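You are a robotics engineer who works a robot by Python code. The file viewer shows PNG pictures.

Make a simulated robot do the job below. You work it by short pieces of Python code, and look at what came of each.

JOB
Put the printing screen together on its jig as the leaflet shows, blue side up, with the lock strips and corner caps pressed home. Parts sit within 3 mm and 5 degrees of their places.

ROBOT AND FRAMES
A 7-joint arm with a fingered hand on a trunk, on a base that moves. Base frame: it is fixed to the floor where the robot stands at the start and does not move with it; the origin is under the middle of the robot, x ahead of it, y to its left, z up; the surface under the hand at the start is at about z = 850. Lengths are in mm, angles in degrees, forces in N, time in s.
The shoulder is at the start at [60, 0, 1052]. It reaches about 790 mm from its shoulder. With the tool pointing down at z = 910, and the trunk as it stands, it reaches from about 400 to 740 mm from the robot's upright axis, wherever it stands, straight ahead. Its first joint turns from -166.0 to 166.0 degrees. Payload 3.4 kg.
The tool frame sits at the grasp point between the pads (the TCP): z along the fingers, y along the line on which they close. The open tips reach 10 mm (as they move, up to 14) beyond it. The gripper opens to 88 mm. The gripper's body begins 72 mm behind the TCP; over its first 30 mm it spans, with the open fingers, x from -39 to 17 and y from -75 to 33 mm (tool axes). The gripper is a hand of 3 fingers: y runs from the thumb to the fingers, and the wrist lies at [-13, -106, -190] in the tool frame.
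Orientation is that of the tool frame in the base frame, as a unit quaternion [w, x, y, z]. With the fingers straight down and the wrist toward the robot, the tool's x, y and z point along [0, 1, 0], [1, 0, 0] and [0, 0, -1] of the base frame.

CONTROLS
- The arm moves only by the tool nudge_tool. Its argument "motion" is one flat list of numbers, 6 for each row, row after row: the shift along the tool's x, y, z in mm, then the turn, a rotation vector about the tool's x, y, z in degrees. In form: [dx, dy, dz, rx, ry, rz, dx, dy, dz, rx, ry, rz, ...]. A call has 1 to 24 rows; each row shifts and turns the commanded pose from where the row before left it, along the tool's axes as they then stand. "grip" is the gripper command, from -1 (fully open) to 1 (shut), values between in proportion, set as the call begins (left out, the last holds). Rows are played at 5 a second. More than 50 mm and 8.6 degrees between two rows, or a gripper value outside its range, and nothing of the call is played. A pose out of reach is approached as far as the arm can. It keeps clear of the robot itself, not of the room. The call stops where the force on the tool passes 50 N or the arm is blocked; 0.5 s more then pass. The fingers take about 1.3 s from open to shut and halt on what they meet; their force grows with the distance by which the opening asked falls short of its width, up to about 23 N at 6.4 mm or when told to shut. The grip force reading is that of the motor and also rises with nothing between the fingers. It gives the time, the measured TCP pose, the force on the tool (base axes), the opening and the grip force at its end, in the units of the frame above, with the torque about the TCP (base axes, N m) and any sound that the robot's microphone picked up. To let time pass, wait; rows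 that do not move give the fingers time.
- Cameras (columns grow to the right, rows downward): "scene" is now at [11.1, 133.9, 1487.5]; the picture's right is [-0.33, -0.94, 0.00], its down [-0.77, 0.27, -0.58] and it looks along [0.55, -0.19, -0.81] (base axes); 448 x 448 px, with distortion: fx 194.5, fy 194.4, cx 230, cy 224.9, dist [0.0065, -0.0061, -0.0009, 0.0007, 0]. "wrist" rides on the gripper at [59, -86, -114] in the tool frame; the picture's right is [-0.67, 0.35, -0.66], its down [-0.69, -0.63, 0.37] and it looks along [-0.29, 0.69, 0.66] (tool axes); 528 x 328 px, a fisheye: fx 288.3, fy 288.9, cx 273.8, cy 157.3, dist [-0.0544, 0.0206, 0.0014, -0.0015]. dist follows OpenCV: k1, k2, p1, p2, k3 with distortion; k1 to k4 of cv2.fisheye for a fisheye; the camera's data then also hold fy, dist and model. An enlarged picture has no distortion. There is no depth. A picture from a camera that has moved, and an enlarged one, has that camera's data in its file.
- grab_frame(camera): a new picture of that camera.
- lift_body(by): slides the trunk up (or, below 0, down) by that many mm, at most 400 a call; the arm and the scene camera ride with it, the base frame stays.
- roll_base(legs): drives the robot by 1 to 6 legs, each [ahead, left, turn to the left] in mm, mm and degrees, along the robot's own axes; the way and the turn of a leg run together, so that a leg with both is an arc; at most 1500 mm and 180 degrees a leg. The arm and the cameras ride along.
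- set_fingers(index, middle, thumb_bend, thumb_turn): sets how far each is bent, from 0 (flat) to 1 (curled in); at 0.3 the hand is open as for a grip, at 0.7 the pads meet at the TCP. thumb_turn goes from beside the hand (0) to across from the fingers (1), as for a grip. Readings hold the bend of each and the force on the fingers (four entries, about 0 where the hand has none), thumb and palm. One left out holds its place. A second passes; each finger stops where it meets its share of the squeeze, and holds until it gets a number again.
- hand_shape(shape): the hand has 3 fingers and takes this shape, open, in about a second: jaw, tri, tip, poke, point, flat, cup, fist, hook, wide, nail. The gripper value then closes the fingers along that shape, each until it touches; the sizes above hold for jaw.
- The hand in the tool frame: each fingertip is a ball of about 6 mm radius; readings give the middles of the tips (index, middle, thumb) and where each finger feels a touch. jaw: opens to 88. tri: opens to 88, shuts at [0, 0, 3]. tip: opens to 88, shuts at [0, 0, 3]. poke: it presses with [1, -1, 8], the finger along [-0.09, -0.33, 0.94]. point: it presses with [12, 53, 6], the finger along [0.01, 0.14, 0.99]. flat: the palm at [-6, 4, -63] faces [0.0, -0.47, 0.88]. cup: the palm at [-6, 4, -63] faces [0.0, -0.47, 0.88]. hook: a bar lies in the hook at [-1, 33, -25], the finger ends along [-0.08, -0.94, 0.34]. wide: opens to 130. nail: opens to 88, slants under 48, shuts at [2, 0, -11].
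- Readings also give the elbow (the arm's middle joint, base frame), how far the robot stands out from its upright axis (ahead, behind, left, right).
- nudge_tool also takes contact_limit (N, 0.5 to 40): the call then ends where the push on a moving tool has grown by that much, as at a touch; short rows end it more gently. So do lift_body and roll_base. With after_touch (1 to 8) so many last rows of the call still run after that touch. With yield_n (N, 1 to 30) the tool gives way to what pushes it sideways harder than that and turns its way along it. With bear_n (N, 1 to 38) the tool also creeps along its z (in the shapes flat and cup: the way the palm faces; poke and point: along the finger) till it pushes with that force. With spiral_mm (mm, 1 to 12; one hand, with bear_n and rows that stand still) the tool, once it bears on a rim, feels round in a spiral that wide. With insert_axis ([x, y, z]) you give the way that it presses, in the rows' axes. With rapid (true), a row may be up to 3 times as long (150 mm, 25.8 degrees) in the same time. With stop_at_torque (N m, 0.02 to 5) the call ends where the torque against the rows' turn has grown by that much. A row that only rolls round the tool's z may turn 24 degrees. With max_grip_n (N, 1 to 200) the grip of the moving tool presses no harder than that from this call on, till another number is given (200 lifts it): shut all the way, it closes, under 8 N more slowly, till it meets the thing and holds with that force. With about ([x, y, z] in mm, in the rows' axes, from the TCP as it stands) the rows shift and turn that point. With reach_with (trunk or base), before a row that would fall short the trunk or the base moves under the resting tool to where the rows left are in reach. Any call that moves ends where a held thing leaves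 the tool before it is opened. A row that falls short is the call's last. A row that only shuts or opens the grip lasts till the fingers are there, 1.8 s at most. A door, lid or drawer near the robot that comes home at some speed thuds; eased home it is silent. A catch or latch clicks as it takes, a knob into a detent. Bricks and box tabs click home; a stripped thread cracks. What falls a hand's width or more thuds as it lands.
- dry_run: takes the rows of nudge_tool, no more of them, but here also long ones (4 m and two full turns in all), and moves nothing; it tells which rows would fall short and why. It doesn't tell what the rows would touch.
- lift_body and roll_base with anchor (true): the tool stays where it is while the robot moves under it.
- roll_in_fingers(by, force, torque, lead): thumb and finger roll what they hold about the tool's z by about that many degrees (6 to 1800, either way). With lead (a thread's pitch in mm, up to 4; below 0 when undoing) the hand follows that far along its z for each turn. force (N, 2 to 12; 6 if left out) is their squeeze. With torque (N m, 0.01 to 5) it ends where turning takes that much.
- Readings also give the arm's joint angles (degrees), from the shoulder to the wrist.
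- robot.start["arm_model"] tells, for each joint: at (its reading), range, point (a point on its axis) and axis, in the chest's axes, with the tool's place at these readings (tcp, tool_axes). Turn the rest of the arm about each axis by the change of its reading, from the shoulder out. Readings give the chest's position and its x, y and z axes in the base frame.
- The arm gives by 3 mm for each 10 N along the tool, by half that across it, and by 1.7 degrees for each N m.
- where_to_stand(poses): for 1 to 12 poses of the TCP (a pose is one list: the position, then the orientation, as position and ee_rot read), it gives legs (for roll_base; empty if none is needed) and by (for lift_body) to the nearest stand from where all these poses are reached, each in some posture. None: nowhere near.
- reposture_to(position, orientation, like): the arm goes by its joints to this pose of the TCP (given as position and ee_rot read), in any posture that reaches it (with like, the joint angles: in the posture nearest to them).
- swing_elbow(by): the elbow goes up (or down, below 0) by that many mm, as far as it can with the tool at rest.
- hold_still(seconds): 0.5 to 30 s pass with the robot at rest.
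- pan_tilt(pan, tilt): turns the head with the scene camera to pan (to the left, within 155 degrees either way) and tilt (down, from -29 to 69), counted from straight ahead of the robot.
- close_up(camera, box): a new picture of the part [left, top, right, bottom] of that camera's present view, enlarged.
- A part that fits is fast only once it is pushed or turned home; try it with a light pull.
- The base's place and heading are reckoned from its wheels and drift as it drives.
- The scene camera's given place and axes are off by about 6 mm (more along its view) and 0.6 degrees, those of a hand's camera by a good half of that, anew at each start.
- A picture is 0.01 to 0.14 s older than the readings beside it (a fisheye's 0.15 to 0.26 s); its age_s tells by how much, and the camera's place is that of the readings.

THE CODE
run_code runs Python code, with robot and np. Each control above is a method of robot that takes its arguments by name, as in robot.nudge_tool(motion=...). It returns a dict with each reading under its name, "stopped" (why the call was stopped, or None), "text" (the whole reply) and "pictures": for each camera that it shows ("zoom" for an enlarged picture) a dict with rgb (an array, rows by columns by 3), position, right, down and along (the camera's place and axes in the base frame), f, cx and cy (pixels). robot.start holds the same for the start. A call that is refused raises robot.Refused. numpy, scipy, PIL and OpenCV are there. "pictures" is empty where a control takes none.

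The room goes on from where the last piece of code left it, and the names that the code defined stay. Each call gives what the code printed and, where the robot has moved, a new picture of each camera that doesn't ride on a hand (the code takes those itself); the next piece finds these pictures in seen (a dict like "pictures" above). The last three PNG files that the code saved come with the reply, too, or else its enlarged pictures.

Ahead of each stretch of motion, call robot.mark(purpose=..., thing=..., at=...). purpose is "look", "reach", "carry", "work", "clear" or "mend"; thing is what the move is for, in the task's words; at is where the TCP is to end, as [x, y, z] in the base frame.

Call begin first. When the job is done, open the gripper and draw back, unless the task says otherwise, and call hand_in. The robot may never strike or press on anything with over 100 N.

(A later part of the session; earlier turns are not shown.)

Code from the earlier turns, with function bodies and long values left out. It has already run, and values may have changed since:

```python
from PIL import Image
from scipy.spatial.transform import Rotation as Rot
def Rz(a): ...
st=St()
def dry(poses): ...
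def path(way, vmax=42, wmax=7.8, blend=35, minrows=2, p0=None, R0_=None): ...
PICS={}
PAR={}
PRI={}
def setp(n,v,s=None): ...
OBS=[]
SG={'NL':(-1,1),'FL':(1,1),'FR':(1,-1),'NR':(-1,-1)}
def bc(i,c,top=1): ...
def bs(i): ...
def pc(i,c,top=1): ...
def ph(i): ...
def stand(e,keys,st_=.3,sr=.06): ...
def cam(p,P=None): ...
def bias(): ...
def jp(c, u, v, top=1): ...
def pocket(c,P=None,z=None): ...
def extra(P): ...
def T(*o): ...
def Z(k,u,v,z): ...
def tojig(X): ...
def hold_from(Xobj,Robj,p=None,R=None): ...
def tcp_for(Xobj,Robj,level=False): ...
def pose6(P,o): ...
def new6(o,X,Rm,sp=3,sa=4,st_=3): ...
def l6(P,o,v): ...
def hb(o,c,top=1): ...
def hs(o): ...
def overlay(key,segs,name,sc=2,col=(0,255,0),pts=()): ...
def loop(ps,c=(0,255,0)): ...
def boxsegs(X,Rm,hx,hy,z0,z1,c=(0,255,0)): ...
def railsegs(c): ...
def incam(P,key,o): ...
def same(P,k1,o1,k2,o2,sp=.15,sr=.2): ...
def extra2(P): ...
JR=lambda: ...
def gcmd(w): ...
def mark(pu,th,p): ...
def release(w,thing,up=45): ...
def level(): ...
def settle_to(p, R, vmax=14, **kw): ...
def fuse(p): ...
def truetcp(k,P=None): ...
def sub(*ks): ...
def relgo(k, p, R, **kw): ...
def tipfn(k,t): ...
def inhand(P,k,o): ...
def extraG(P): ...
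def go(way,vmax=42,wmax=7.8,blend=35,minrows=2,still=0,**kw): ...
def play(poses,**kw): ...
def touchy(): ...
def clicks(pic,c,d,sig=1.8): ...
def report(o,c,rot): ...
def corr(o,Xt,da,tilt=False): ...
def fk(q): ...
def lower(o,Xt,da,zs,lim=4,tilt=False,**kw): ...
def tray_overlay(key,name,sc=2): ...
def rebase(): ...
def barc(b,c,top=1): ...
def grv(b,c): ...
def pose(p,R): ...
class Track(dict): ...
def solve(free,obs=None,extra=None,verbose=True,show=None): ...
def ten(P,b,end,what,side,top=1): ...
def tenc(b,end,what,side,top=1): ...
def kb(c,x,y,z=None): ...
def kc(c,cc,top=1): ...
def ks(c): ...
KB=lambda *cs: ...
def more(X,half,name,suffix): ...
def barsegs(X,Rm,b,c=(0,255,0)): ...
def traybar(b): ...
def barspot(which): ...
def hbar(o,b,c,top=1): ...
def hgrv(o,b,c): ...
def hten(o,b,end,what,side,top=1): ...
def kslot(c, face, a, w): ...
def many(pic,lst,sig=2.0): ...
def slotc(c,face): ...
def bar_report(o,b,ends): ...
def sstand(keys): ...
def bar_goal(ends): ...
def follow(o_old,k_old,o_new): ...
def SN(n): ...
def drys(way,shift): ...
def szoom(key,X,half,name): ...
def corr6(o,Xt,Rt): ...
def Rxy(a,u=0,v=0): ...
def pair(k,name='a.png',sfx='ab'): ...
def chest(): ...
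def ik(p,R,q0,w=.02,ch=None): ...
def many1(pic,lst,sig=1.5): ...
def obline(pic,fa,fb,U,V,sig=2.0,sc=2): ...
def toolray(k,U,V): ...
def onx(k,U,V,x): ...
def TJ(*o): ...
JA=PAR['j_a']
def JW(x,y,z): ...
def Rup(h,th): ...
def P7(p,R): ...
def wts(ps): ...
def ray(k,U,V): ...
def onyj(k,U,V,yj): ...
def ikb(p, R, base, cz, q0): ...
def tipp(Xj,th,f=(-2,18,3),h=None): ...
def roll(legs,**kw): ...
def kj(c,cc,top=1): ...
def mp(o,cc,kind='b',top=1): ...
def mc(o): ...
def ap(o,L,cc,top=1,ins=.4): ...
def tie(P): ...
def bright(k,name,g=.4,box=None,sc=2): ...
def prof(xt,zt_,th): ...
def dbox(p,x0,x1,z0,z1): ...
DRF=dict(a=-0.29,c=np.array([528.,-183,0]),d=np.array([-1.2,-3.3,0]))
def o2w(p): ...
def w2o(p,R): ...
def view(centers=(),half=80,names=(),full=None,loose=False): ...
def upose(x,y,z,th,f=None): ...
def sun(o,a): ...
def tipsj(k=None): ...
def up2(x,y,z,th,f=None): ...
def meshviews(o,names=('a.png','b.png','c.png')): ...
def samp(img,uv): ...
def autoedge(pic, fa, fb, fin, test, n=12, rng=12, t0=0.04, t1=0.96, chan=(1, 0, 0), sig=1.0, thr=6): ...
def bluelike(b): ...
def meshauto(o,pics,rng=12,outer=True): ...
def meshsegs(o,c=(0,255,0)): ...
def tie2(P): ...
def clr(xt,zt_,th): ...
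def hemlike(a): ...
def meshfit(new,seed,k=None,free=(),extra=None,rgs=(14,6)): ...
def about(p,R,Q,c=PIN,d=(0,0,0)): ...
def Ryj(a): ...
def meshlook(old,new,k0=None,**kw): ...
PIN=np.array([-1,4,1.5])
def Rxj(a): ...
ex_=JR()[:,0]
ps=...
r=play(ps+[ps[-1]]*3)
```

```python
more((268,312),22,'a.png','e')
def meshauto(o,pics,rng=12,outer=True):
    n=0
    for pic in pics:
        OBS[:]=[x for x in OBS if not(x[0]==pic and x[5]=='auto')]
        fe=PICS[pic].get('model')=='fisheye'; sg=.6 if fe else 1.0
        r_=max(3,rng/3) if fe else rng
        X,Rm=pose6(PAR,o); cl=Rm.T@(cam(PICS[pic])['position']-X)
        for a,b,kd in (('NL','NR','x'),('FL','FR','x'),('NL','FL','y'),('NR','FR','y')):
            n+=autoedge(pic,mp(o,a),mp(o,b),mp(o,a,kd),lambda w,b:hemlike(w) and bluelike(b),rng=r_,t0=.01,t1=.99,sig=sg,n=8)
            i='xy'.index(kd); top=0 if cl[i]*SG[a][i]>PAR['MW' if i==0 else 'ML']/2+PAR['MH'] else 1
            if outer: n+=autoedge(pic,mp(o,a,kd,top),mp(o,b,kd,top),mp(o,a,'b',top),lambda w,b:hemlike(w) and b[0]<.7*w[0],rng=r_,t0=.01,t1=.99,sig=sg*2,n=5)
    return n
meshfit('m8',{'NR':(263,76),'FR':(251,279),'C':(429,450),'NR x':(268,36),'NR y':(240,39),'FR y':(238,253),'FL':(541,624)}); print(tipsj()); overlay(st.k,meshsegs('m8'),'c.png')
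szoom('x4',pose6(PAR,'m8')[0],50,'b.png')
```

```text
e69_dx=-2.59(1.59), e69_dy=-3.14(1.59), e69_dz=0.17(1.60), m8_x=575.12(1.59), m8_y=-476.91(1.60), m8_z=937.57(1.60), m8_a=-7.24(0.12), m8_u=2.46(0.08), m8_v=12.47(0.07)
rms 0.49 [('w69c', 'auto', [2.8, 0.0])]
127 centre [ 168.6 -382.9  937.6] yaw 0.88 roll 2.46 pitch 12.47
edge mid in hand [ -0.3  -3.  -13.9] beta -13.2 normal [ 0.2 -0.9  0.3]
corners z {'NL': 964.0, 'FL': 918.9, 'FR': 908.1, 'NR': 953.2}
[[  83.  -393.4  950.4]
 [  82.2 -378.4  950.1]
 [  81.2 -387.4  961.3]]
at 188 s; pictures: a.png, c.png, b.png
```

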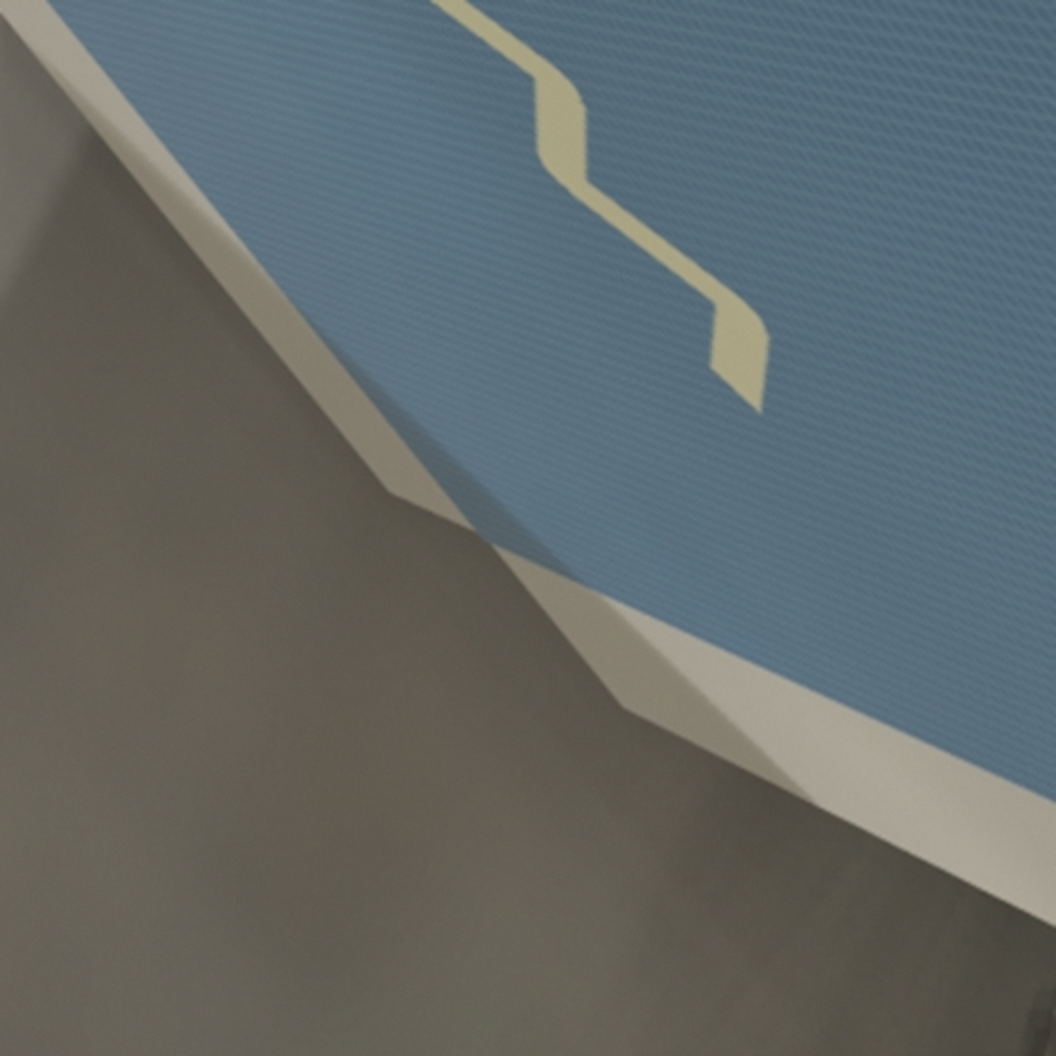

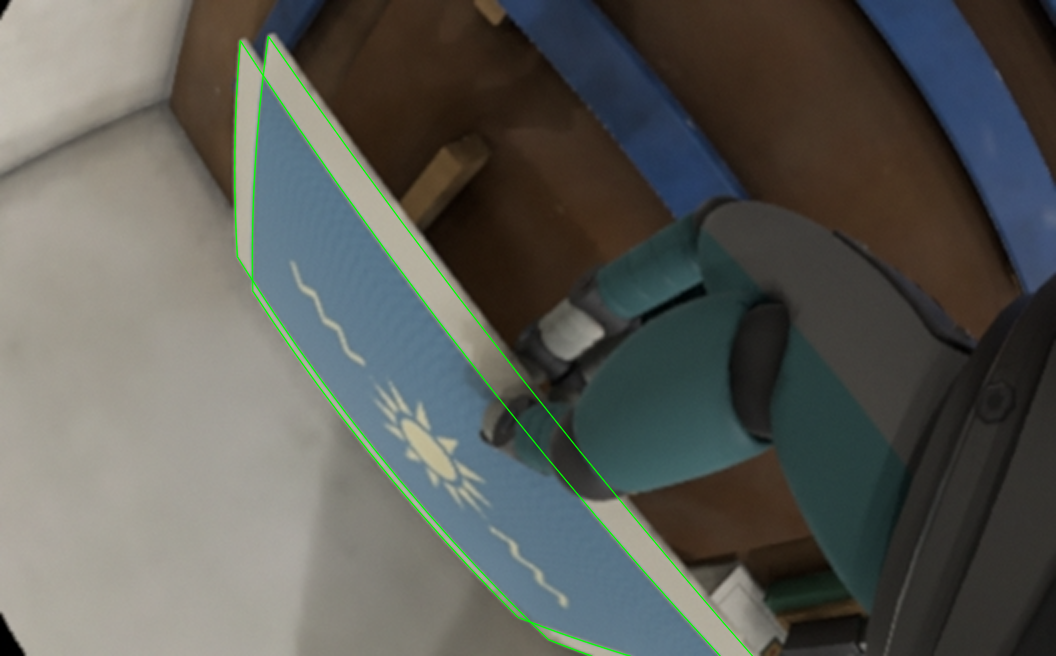

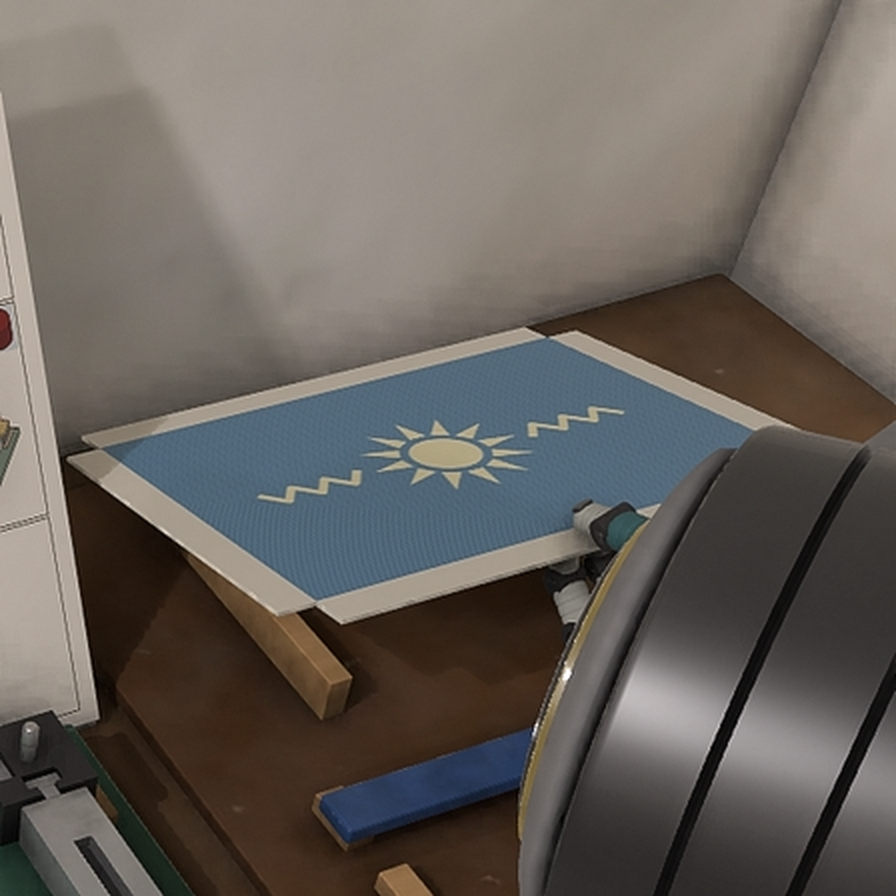

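```python
mark('carry','mesh',JW(-88,0,950))
way=[(st.cp+[0,0,28]-ex_*45,st.cR),(st.cp+[0,0,30]-ex_*105,st.cR)]
ps=path(way,vmax=28); assert dry(ps).startswith('every')
r=play(ps); print(r['bend'],r['finger forces'],r['joint angles'])
hd=st.last['robot x, y, heading'][2]; d=Rz(-hd)@JR()@np.array([-145,215,0.]); print(d)
if not r['stopped'] and r['grasp_force']>6:
    r=roll([[float(d[0]),float(d[1]),0]]); print(r['bend'],r['finger forces'])
meshlook('m8','m9',loose=True)
```

```text
t 189.1 stop: None | p [ 385.1 -449.4  984.9] yaw -92.2 tz [ 56.  -11.9] | F [0.7, 0.0, -0.1] T [0.02, 0.04, -0.02] w 0.2 g 9.5 | cmd-meas [0.9 0.4 4.8]
    ['touch: [[6.3, 5.1, 4.1], [-7.7, 3.5, 4.8], [-0.3, 1.2, 0.0]]', "joints allow a turn about the tool's z of: [140.0, -190.0]"]
[0.67, 0.71, 0.72, 1.0] [4.5, 5.1, 0.0, 0.0, 9.0, 0.1] [42.7, 7.9, -26.0, 119.4, 77.3, 50.0, 54.4]
[-158.5  205.3    0. ]
t 191.0 stop: None | p [ 272.8 -215.6  984.2] yaw -92.7 tz [ 56.  -11.8] | F [-1.0, -1.0, -1.2] T [-0.03, 0.08, 0.01] w 0.2 g 9.5 | cmd-meas [ 1.5 -2.   5.5]
    ['touch: [[6.5, 5.7, 4.5], [-6.9, 3.3, 4.8], [-0.4, 1.0, -0.1]]']
base [-31.1 201.6 -11.6] jig [-527.  203.] [42.7, 8.0, -25.9, 119.4, 77.3, 50.0, 54.5] [394.0, 257.0, 280.0, 400.0]
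[0.67, 0.71, 0.72, 1.0] [4.4, 5.2, 0.1, 0.1, 9.2, 0.0]
view w70
at 191 s; pictures: scene, a.png, b.png
```

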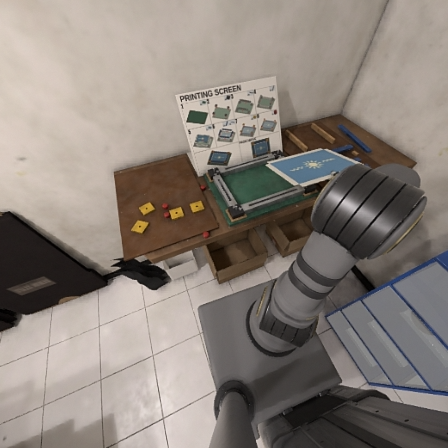

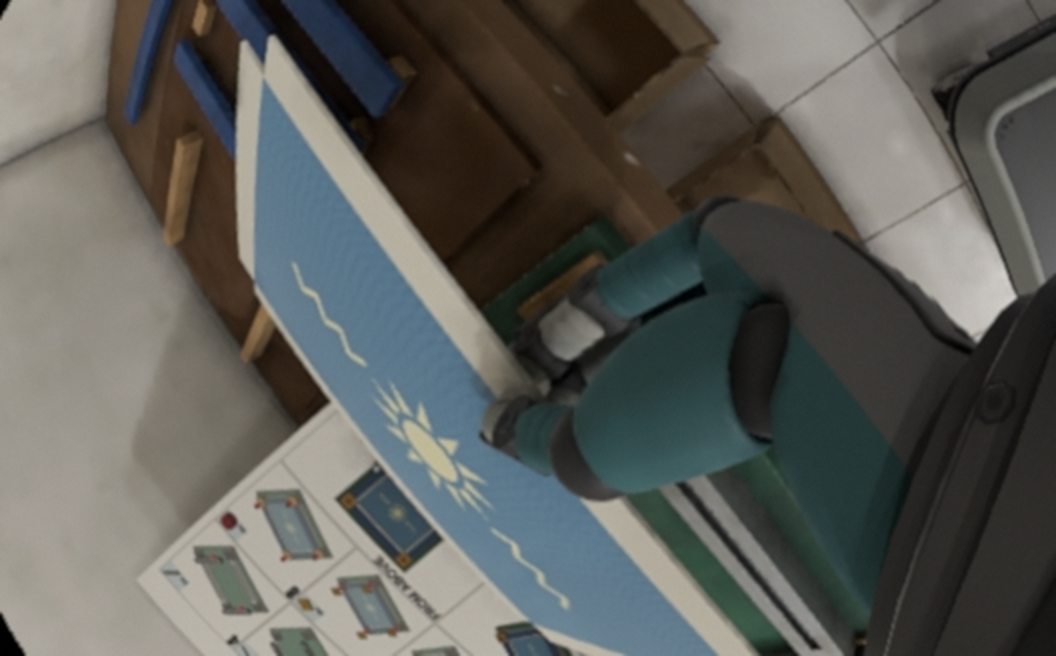

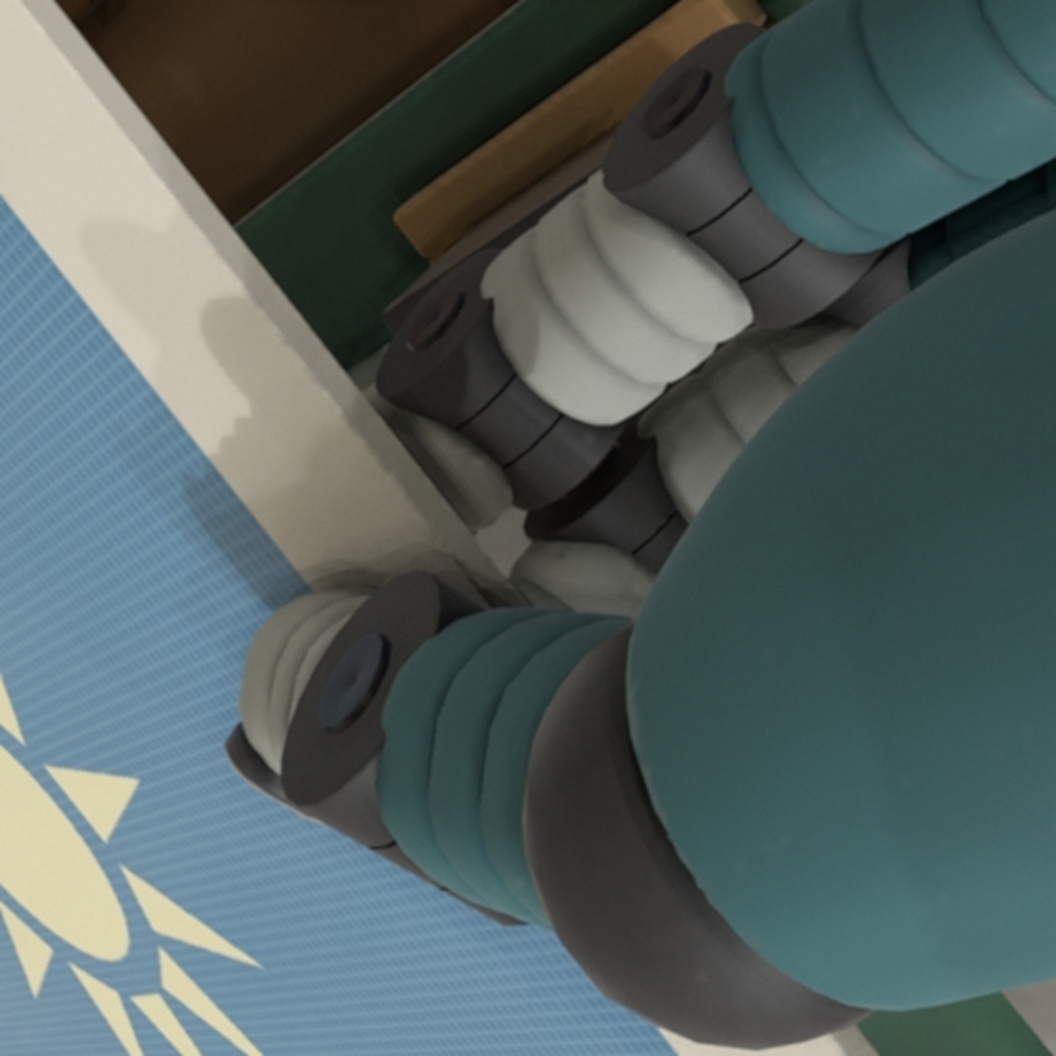

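```python
szoom('y1',JW(0,90,890),38,'a.png'); szoom('y2',JW(0,-170,930),48,'b.png')
more((495,80),70,'c.png','f')
more((125,35),40,None,'b'); more((330,305),25,None,'c'); more((125,140),30,None,'d'); more((268,312),22,None,'e')
```

```text
at 191 s; pictures: a.png, b.png, c.png
```

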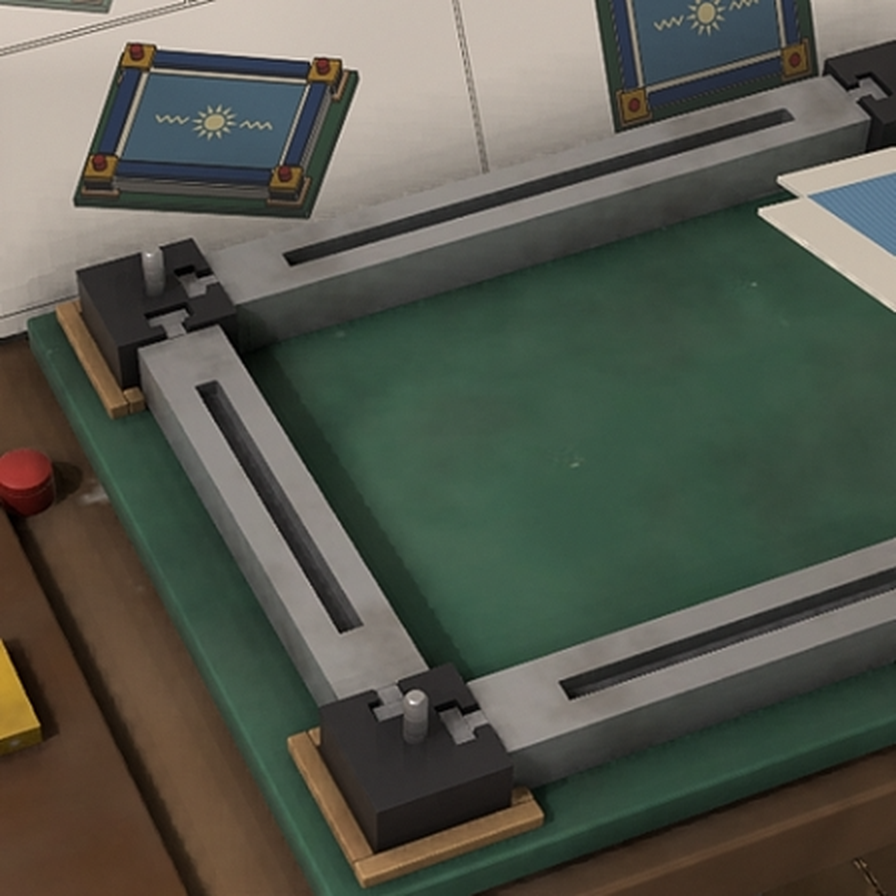

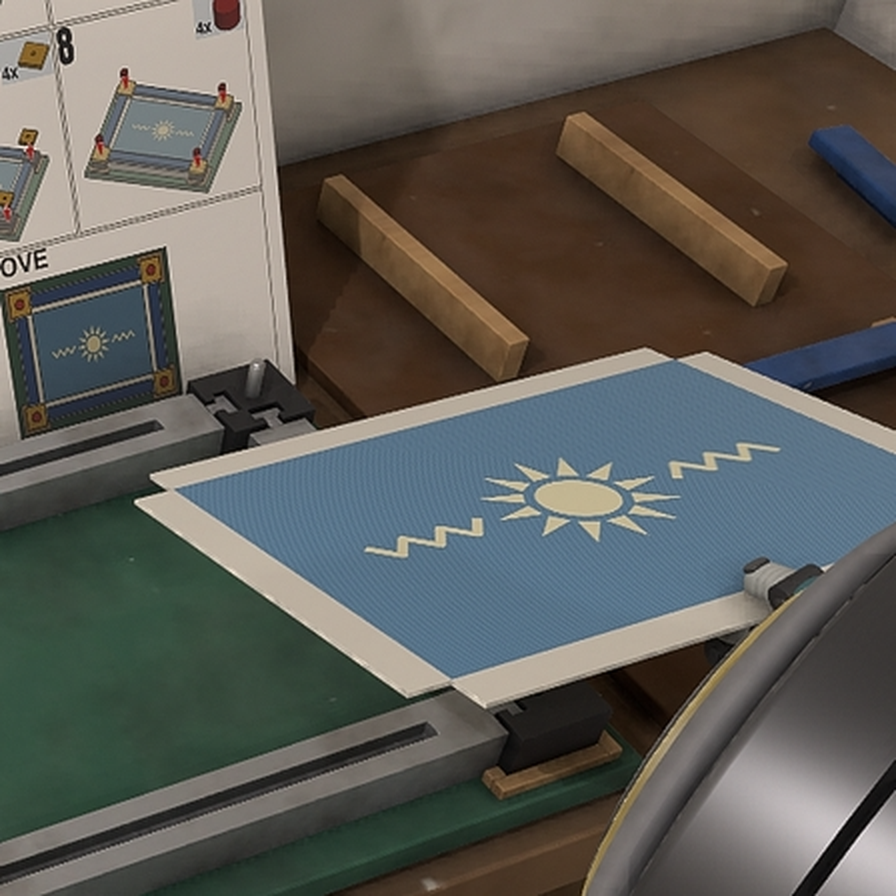

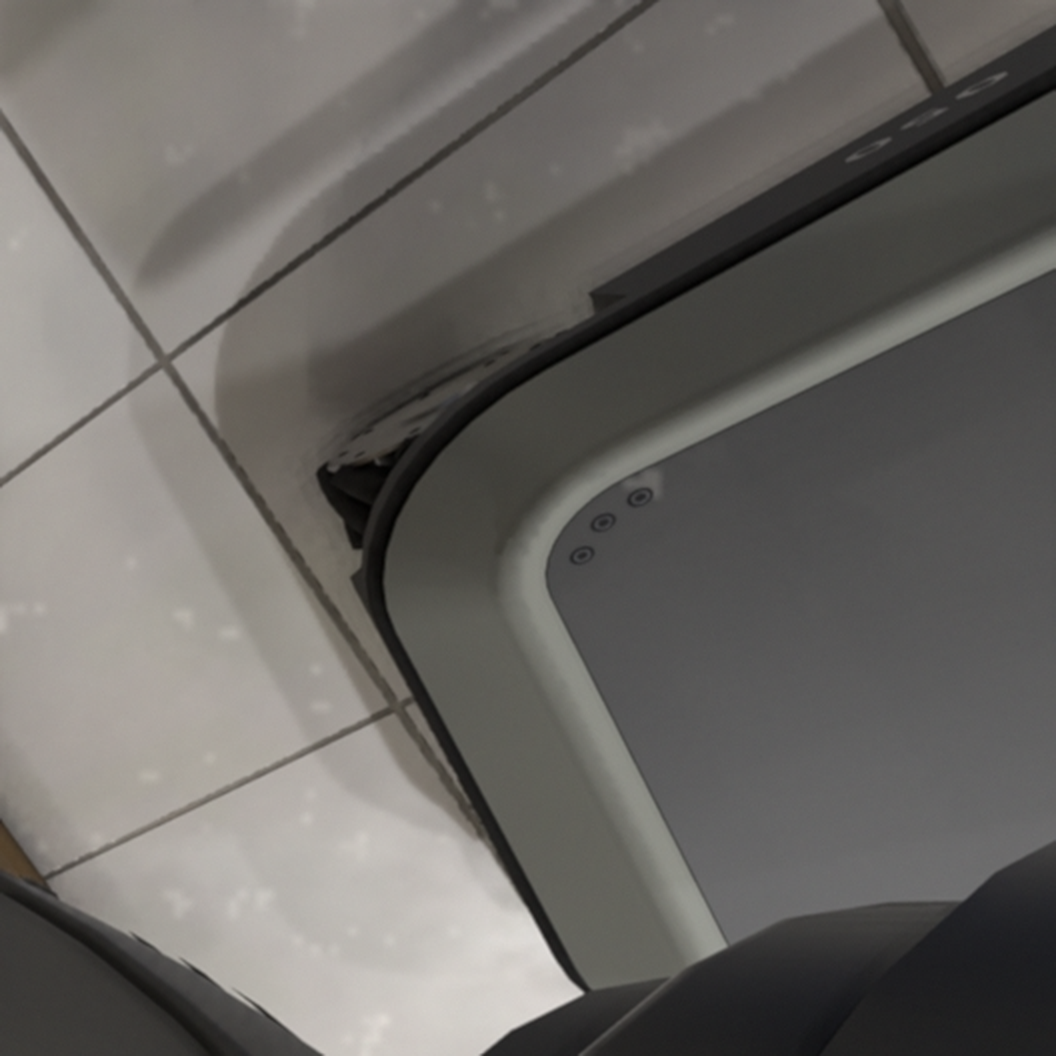

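```python
def sstand2(keys,loose=True):
    S=sstand(keys); e=S[0][:-3]; c=np.array([PAR[e+'_c'+a] for a in 'xyz'])
    for a,v in zip('xyz',o2w(c)-c): setp(e+'_d'+a,v,6 if loose and a!='z' else 1.2)
    setp(e+'_rz',DRF['a'],.6 if loose else .1); return S,e
Sy,ey=sstand2(['y1','y2'])
many('y1',[(kj('FL','FL'),(76,271)),(kj('FL','FR'),(191,238)),(kj('FL','NL'),(119,347)),(ks('FL'),(152,254)),(kj('NL','FL'),(320,706)),(kj('NL','FR'),(451,662)),(kj('NL','NL'),(378,812)),(kj('NL','NR'),(513,765)),(ks('NL'),(416,697))])
many('y2',[(kj('FR','FL'),(187,383)),(kj('FR','FR'),(270,359)),(kj('FR','NR'),(314,409)),(ks('FR'),(257,364)),(mp('m9','FL'),(173,490)),(mp('m9','FL','x'),(150,476)),(mp('m9','FL','y'),(135,500)),(mp('m9','FR'),(675,359)),(mp('m9','FR','x'),(645,348)),(mp('m9','FR','y'),(707,352)),(mp('m9','NL'),(451,681)),(mp('m9','NL','x'),(487,704)),(mp('m9','NL','y'),(410,694)),(mc('m9'),(580,497))])
k=st.k
def link(ey,ew):
    def f(P):
        c=np.array([P[ew+'_c'+a] for a in 'xyz']); c2=np.array([P[ey+'_c'+a] for a in 'xyz'])
        d=Rz(P[ey+'_rz'])@(c-c2)+c2-c+np.array([P[ey+'_d'+a] for a in 'xyz'])
        return list((d-np.array([P[ew+'_d'+a] for a in 'xyz']))/1.8)+[(P[ey+'_rz']-P[ew+'_rz'])/.15]
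    return f
M9=['m9_'+n for n in 'xyzauv']
for rg in (10,6):
    meshauto('m9',[k+s_ for s_ in ('','a','b','c','d','e')],rg); solve(st.S+Sy+M9,sub(k,'y1','y2'),extra=link(ey,st.e),verbose=rg==6)
def meshrep(o):
    X,Rm=pose6(PAR,o); print('centre',tojig(X).round(1),'yaw %.2f roll %.2f pitch %.2f'%(PAR[o+'_a']-JA,PAR[o+'_u'],PAR[o+'_v']))
    for c in SG: print(' ',c,'notch',tojig(mp(o,c,'b',0)(PAR)).round(1),'block corner',tojig(kj(c,{'FL':'NR','FR':'NL','NL':'FR','NR':'FL'}[c])(PAR)).round(1))
meshrep('m9')
```

```text
e70_dx=-4.14(1.24), e70_dy=-0.57(1.21), e70_dz=-0.67(1.09), es71_dx=-1.80(0.91), es71_dy=-1.22(0.66), es71_dz=0.41(0.89), m9_x=357.38(1.25), m9_y=-224.83(1.15), m9_z=963.49(1.09), m9_a=-6.77(0.20), m9_u=2.85(0.08), m9_v=12.71(0.07)
rms 0.6 [('w70c', 'auto', [3.0, 0.0]), ('w70c', 'auto', [3.1, 0.0]), ('w70c', 'auto', [3.1, 0.0]), ('w70c', 'auto', [3.1, 0.0])]
centre [ -82.5 -164.2  963.5] yaw 1.35 roll 2.85 pitch 12.71
  NL notch [-170.1  -39.5  987.4] block corner [-88.3 128.  892.3]
  FL notch [ -0.3 -34.6 949.1] block corner [ 87.8 128.7 892.3]
  FR notch [   4.3 -288.6  936.5] block corner [  88.9 -127.7  892.3]
  NR notch [-165.5 -293.6  974.8] block corner [ -88.7 -128.7  892.3]
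at 191 s; pictures: none, as the robot has not moved
```

```python
def setdrift(e):
    DRF['a']=PAR[e+'_rz']; DRF['c']=np.array([PAR[e+'_cx'],PAR[e+'_cy'],0]); DRF['d']=np.array([PAR[e+'_dx'],PAR[e+'_dy'],0])
setdrift(ey)
def meshgoal(o,xn,yn,zfar,pitch,yaw=0.2,roll_=0):
    Rt=Rz(JA+yaw)@Rot.from_rotvec([roll_,pitch,0],degrees=True).as_matrix()
    n=Rt@[PAR['MW']/2,0,-PAR['MT']]; f=Rt@[PAR['MW']/2+PAR['MH'],0,-PAR['MT']]
    X=JW(xn,yn,0)-n; X[2]=zfar-f[2]; return corr6(o,X,Rt)
p,R=meshgoal('m9',83.5,0.5,901,12.7)
way=[(p+[0,0,30]-ex_*10,R),(p,R)]
ps=path(way,vmax=30); print(len(ps),dry(ps)); assert dry(ps).startswith('every')
mark('carry','mesh',p)
r=play(ps+[ps[-1]]*2); print(r['bend'],r['finger forces'],r['joint angles'],r['elbow'])
meshlook('m9','m10')
szoom('y3',JW(95,135,895),20,'b.png'); szoom('y4',JW(95,-135,895),20,'c.png')
```

```text
10 every row is in reach
fingertips at the last pose, as now bent (base frame): [[379.0, -70.0, 941.0], [381.0, -54.0, 940.0], [379.0, -63.0, 951.0]]
t 193.5 stop: None | p [377.7 -62.1 949.3] yaw -94.2 tz [ 55.9 -12.6] | F [-0.5, 0.3, -0.6] T [0.05, 0.03, -0.03] w 0.2 g 9.2 | cmd-meas [ 0.7 -2.   2.5]
    ['mean force: [0.25, -0.14, -1.18]', 'touch: [[5.9, 4.9, 4.3], [-6.9, 2.3, 5.0], [-0.2, 0.9, 0.2]]', "joints allow a turn about the tool's z of: [0.0, 0.0]"]
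[0.68, 0.71, 0.72, 1.0] [4.3, 5.3, 0.0, 0.0, 9.2, 0.0] [26.4, -6.1, -6.6, 143.4, 122.0, 21.0, 25.9] [28.7, 180.7, 1244.8]
view w72
at 194 s; pictures: scene, a.png, b.png, c.png
```

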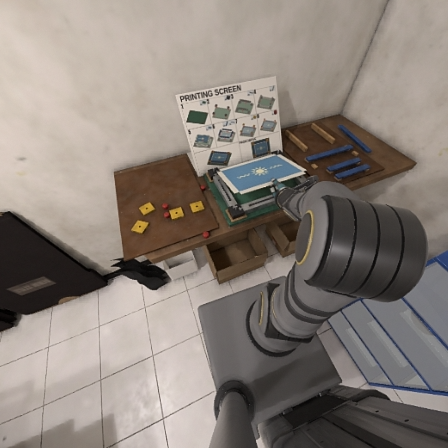

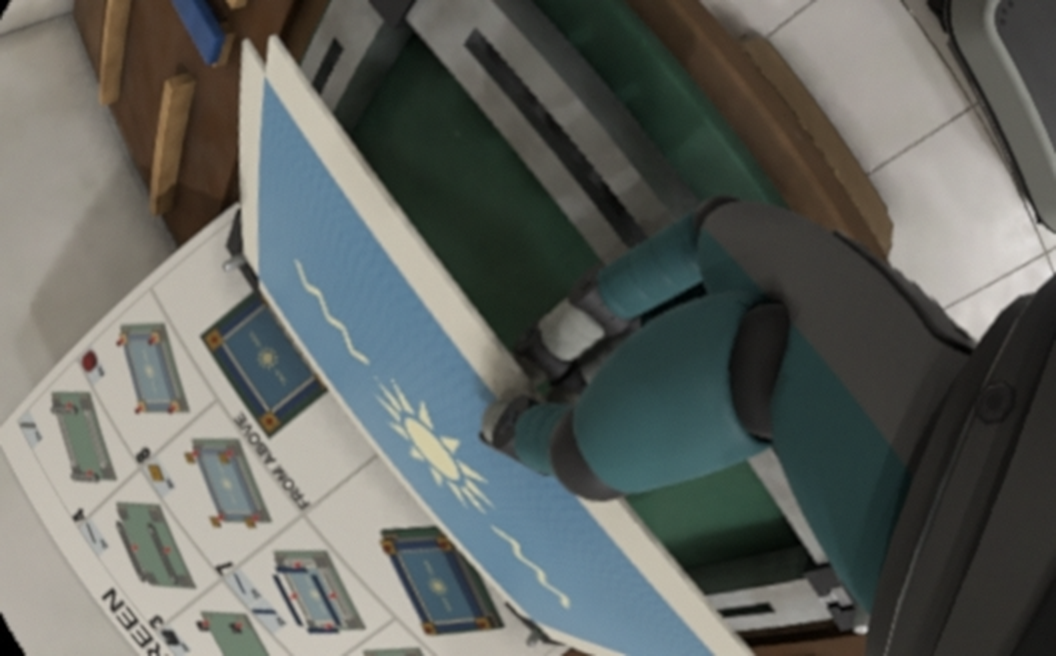

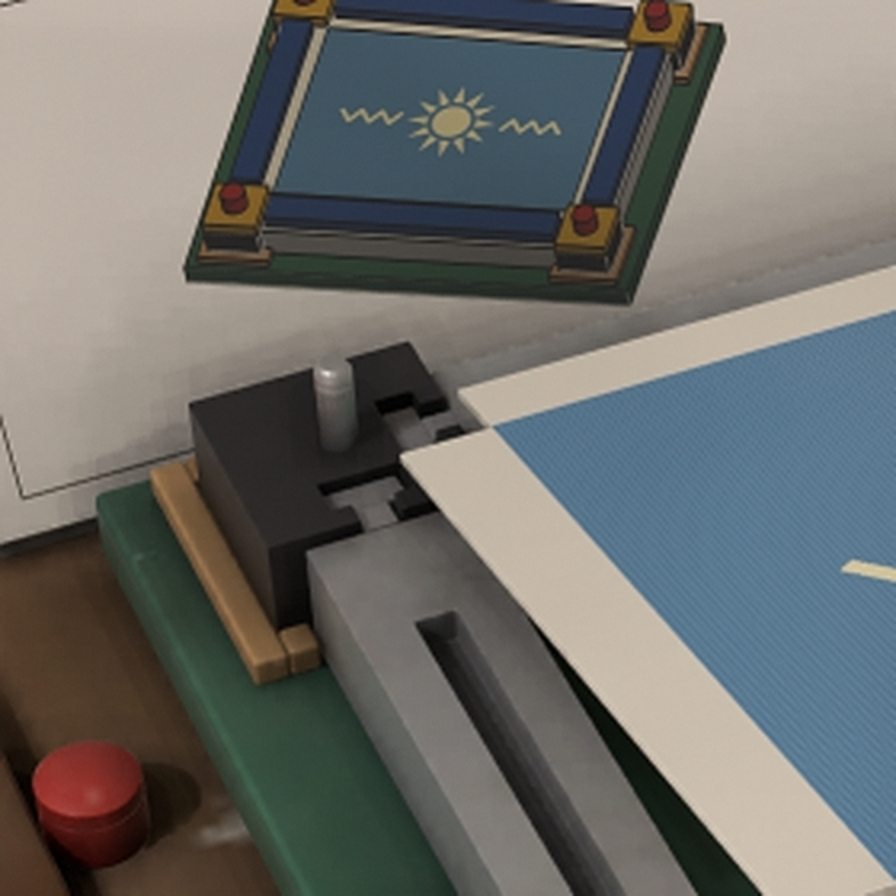

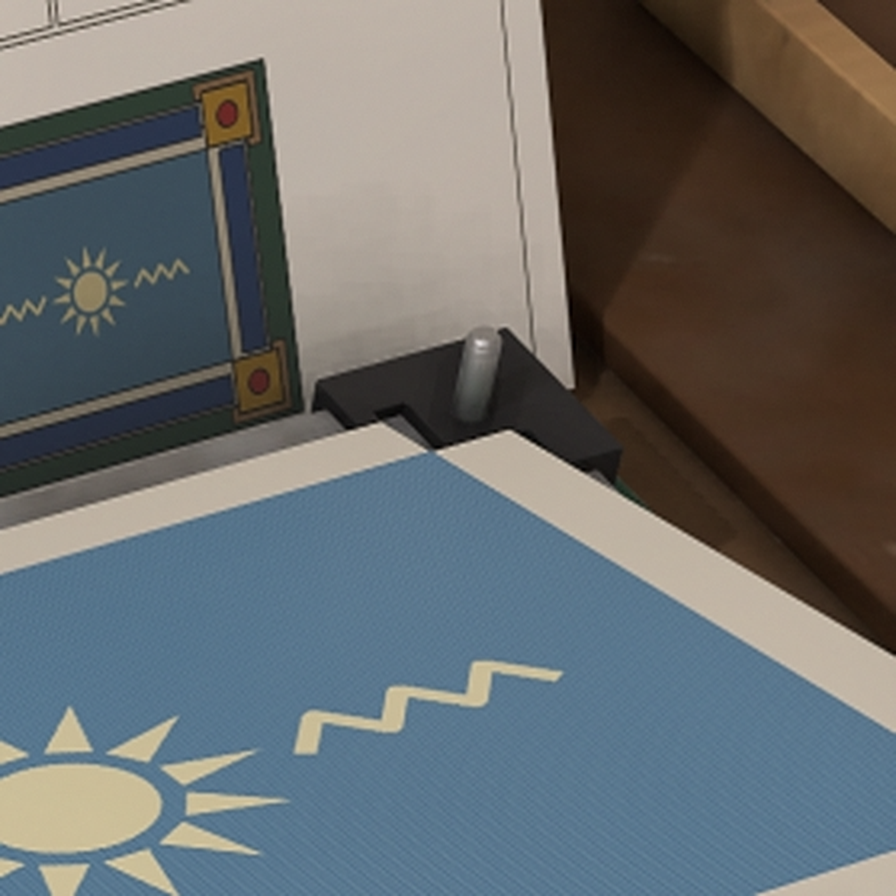

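```python
more((122,130),22,'a.png','d'); more((190,22),45,'b.png','b'); more((410,300),27,'c.png','f'); more((268,312),20,None,'e'); more((135,35),25,None,'g'); more((330,305),25,None,'c')
```

```text
at 194 s; pictures: a.png, b.png, c.png
```

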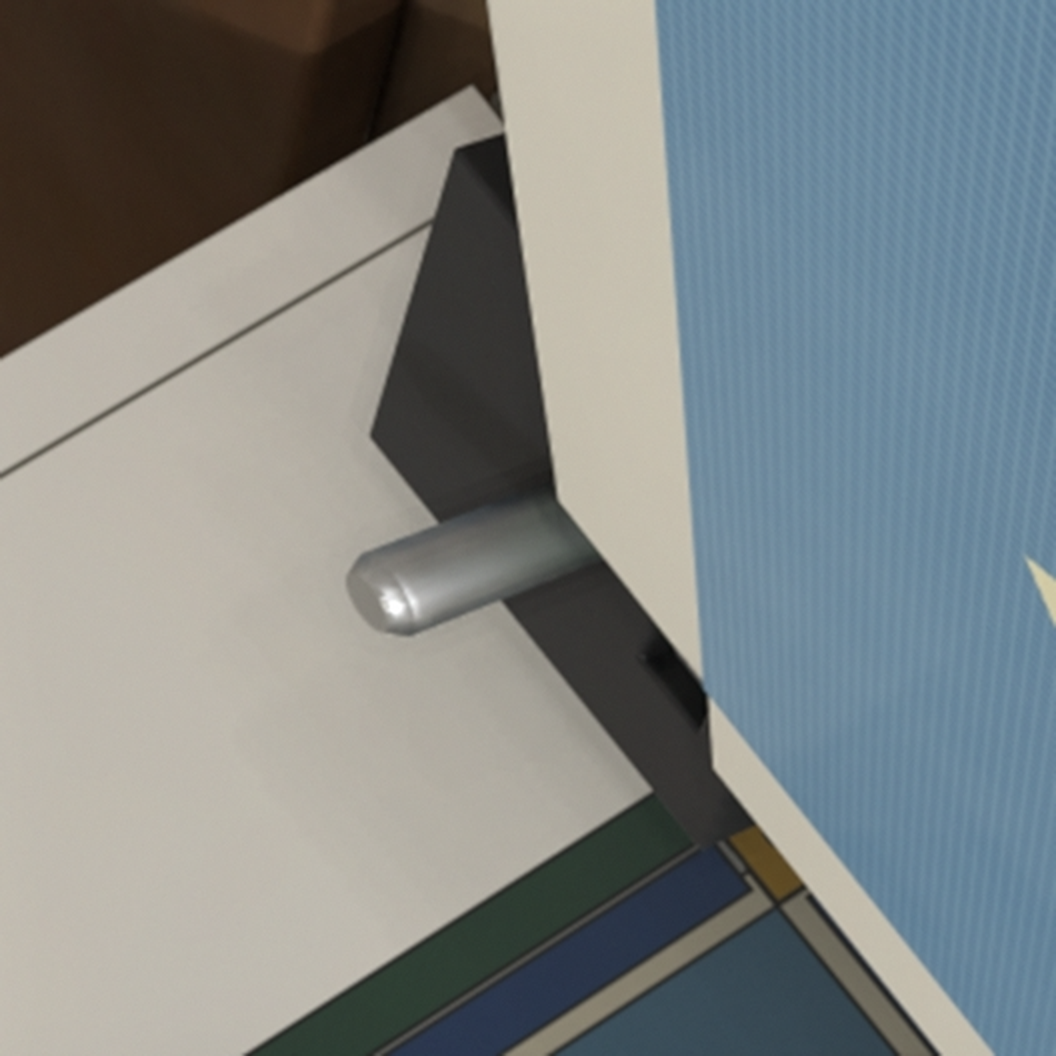

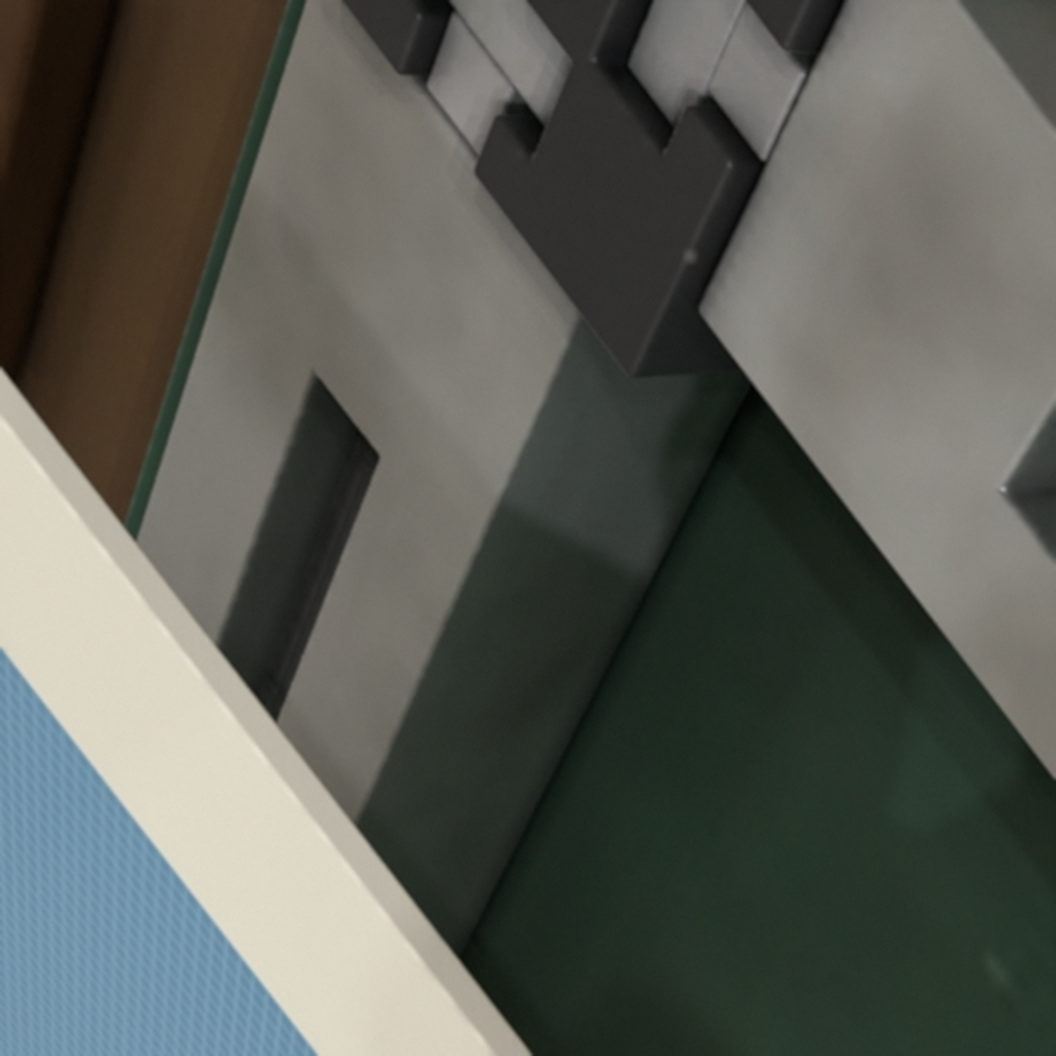

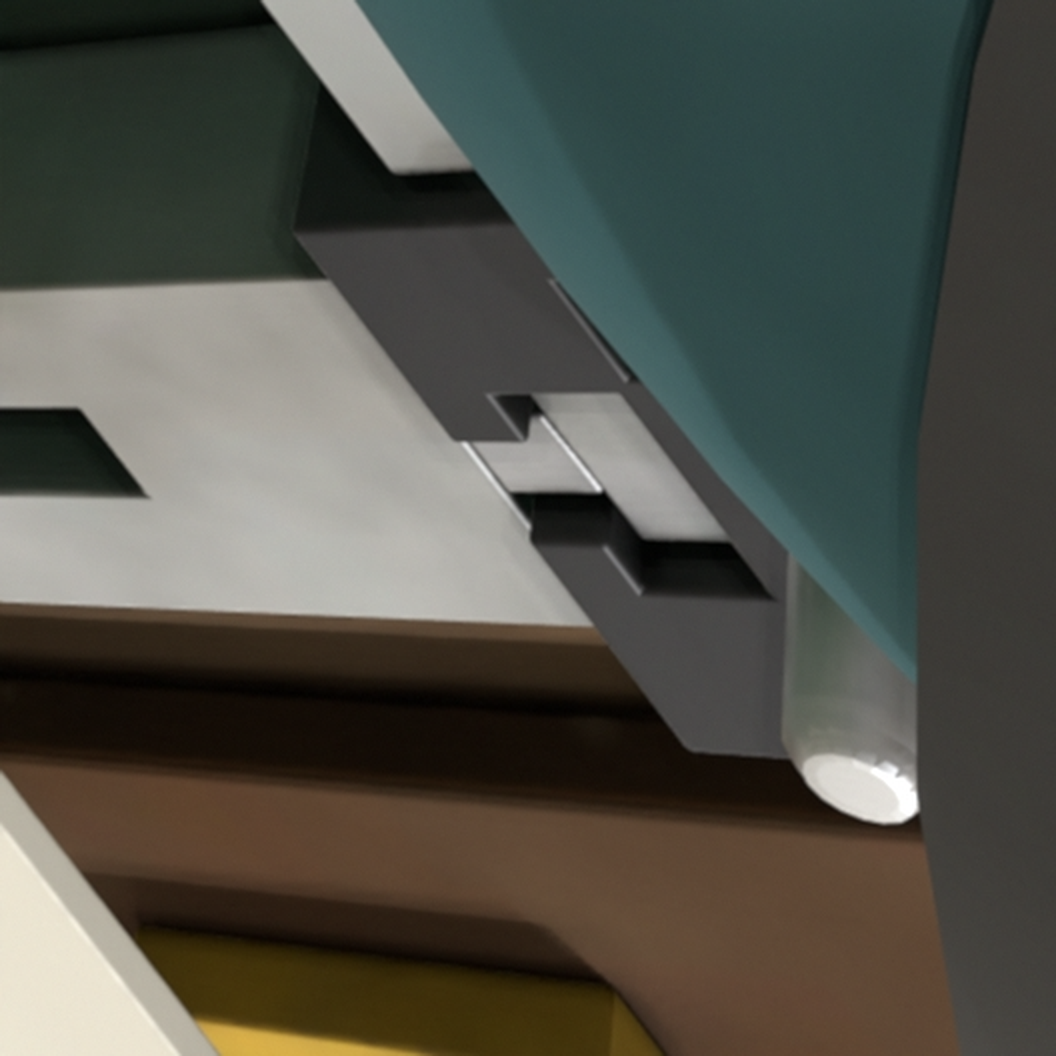

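```python
k=st.k
Sy2,ey2=sstand2(['y3','y4'],loose=False)
for a in 'xy': PRI[st.e+'_d'+a]=(PRI[st.e+'_d'+a][0],3)
PRI[st.e+'_rz']=(DRF['a'],.3)
many(k+'d',[(kj('FR','NR'),(455,150)),(kj('FR','FR'),(370,435)),(kj('FR','FL'),(703,850)),(ks('FR'),(364,601)),(mp('m10','FR','y'),(557,499)),(mp('m10','FR','x'),(713,768))],sig=3)
many(k+'b',[(kj('NR','FL'),(634,375))])
many(k+'f',[(kj('NL','FR'),(294,232)),(kj('NL','FL'),(690,752)),(ks('NL'),(857,790))],sig=3)
many('y3',[(kj('FL','FL'),(189,404)),(kj('FL','FR'),(410,342)),(kj('FL','NL'),(271,548)),(ks('FL'),(332,369)),(mp('m10','FL'),(492,427)),(mp('m10','FL','x'),(458,390)),(mp('m10','FL','y'),(400,454))])
many('y4',[(kj('FR','FL'),(314,381)),(kj('FR','FR'),(506,328)),(kj('FR','NR'),(620,451)),(ks('FR'),(485,337)),(mp('m10','FR'),(436,452)),(mp('m10','FR','x'),(381,423)),(mp('m10','FR','y'),(512,430))])
M_=['m10_'+n for n in 'xyzauv']
for rg in (10,6):
    meshauto('m10',[k+s_ for s_ in ('','a','b','c','d','e','g')],rg); solve(st.S+Sy2+M_,sub(k,'y3','y4'),extra=link(ey2,st.e),verbose=rg==6)
meshrep('m10')
```

```text
e72_dx=-1.60(0.18), e72_dy=-0.54(0.27), e72_dz=-1.94(0.17), es73_dx=-1.63(0.60), es73_dy=-1.63(0.42), es73_dz=0.03(0.56), m10_x=463.90(0.19), m10_y=-72.46(0.23), m10_z=926.16(0.17), m10_a=-7.90(0.10), m10_u=0.37(0.08), m10_v=13.63(0.06)
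rms 0.77 [('w72c', 'auto', [3.1, 0.0]), ('w72c', 'auto', [3.1, 0.0]), ('w72c', 'auto', [3.1, 0.0]), ('w72c', 'auto', [3.1, 0.0]), ('w72e', 'auto', [4.3, 0.0]), ('w72g', 'auto', [2.7, 0.0])]
centre [  1.4   1.7 926.2] yaw 0.22 roll 0.37 pitch 13.63
  NL notch [-84.  128.6 946. ] block corner [-88.3 128.  892.3]
  FL notch [ 85.2 129.3 904.9] block corner [ 87.8 128.7 892.3]
  FR notch [  86.1 -125.1  903.3] block corner [  88.9 -127.7  892.3]
  NR notch [ -83.2 -125.8  944.3] block corner [ -88.7 -128.7  892.3]
at 194 s; pictures: none, as the robot has not moved
```

```python
def fingerlow(tp,tR,tips=None):
    tips=np.array(st.last['fingertips'] if tips is None else tips,float); out=[]
    for t,xm in zip(tips[:2],(9,-11)):
        for d,r_ in (((0,0,0),6),((0,10.5,-9.5),7),((0,21,-25),8.3)):
            out.append(np.r_[tojig(tp+tR@(t+d))-[0,0,r_]])
        out.append(tojig(tp+tR@np.array([xm,24,-66.]))-[0,0,11])
    return np.array(out)
tp,tR=truetcp(st.k); X,Rm=pose6(PAR,'m10')
FE=l6(PAR,'m10',[PAR['MW']/2+PAR['MH'],0,-PAR['MT']]); PN=tp+tR@PIN
print('far edge',tojig(FE).round(1),'pinch',tojig(PN).round(1))
FEt=JW(103.6,0.45,889.8)
rel=Rm.T@(PN-FE)
def arc(pitch,th_add,unroll,dz=0,dx=0,dy=0):
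    Rt=Rz(JA+0.15)@Rot.from_rotvec([0,pitch,0],degrees=True).as_matrix()
    pn=FEt+JR()@[dx,dy,dz]+Rt@rel; Q=Ryj(th_add)@Rxj(unroll-0.37); R2=Q@tR; t2=pn-R2@PIN
    return (st0[0]+t2-tp,Q@st0[1]),(t2,R2)
st0=(st.cp.copy(),st.cR.copy())
print('th now',np.degrees(np.arcsin(-tR[2,2])))
A_=[(13.6,0,0,7),(13.6,0,0,3.5),(13.6,0,0,1),(13.3,1,0,0),(12.3,4,0.5,0),(11.2,8,1,0),(10.2,12,1.5,0),(9.6,14,2,0)]
for a in A_+[(6,28,5,0),(5,33,6,0)]: print(a,fingerlow(*arc(*a)[1])[:,2].min().round(1))
ps=[arc(*a)[0] for a in A_]; print(dry(ps)); assert dry(ps).startswith('every')
mark('carry','mesh',ps[-1][0])
r=play(ps+[ps[-1]]); print(r['bend'],r['finger forces'],r['joint angles'])
meshlook('m10','m11')
szoom('y5',JW(95,135,895),20,'b.png'); szoom('y6',JW(95,-135,895),20,'c.png')
```

```text
far edge [102.6   2.2 900. ] pinch [-84.7  -1.2 943.7]
th now -2.1571731632909423
(13.6, 0, 0, 7) 905.0
(13.6, 0, 0, 3.5) 901.5
(13.6, 0, 0, 1) 899.0
(13.3, 1, 0, 0) 898.2
(12.3, 4, 0.5, 0) 897.8
(11.2, 8, 1, 0) 896.1
(10.2, 12, 1.5, 0) 894.8
(9.6, 14, 2, 0) 893.8
(6, 28, 5, 0) 889.0
(5, 33, 6, 0) 888.4
every row is in reach
fingertips at the last pose, as now bent (base frame): [[377.0, -71.0, 917.0], [379.0, -55.0, 918.0], [379.0, -64.0, 928.0]]
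t 195.6 stop: None | p [376.7 -63.6 926.1] yaw -142.1 tz [ 54.6 -12.7] | F [0.3, 0.2, 2.0] T [-0.03, 0.05, 0.04] w 0.2 g 9.9 | cmd-meas [ 0.9 -1.9  2.5]
    ['touch: [[6.2, 4.0, 2.5], [-8.9, 0.8, -0.8], [-0.4, 0.2, 1.7]]', "joints allow a turn about the tool's z of: [250.0, 0.0]"]
[0.69, 0.71, 0.72, 1.0] [3.4, 8.1, 0.1, 0.0, 8.9, 0.0] [25.8, -4.5, -4.4, 136.8, 60.5, 12.4, 87.2]
view w74
at 196 s; pictures: scene, a.png, b.png, c.png
```

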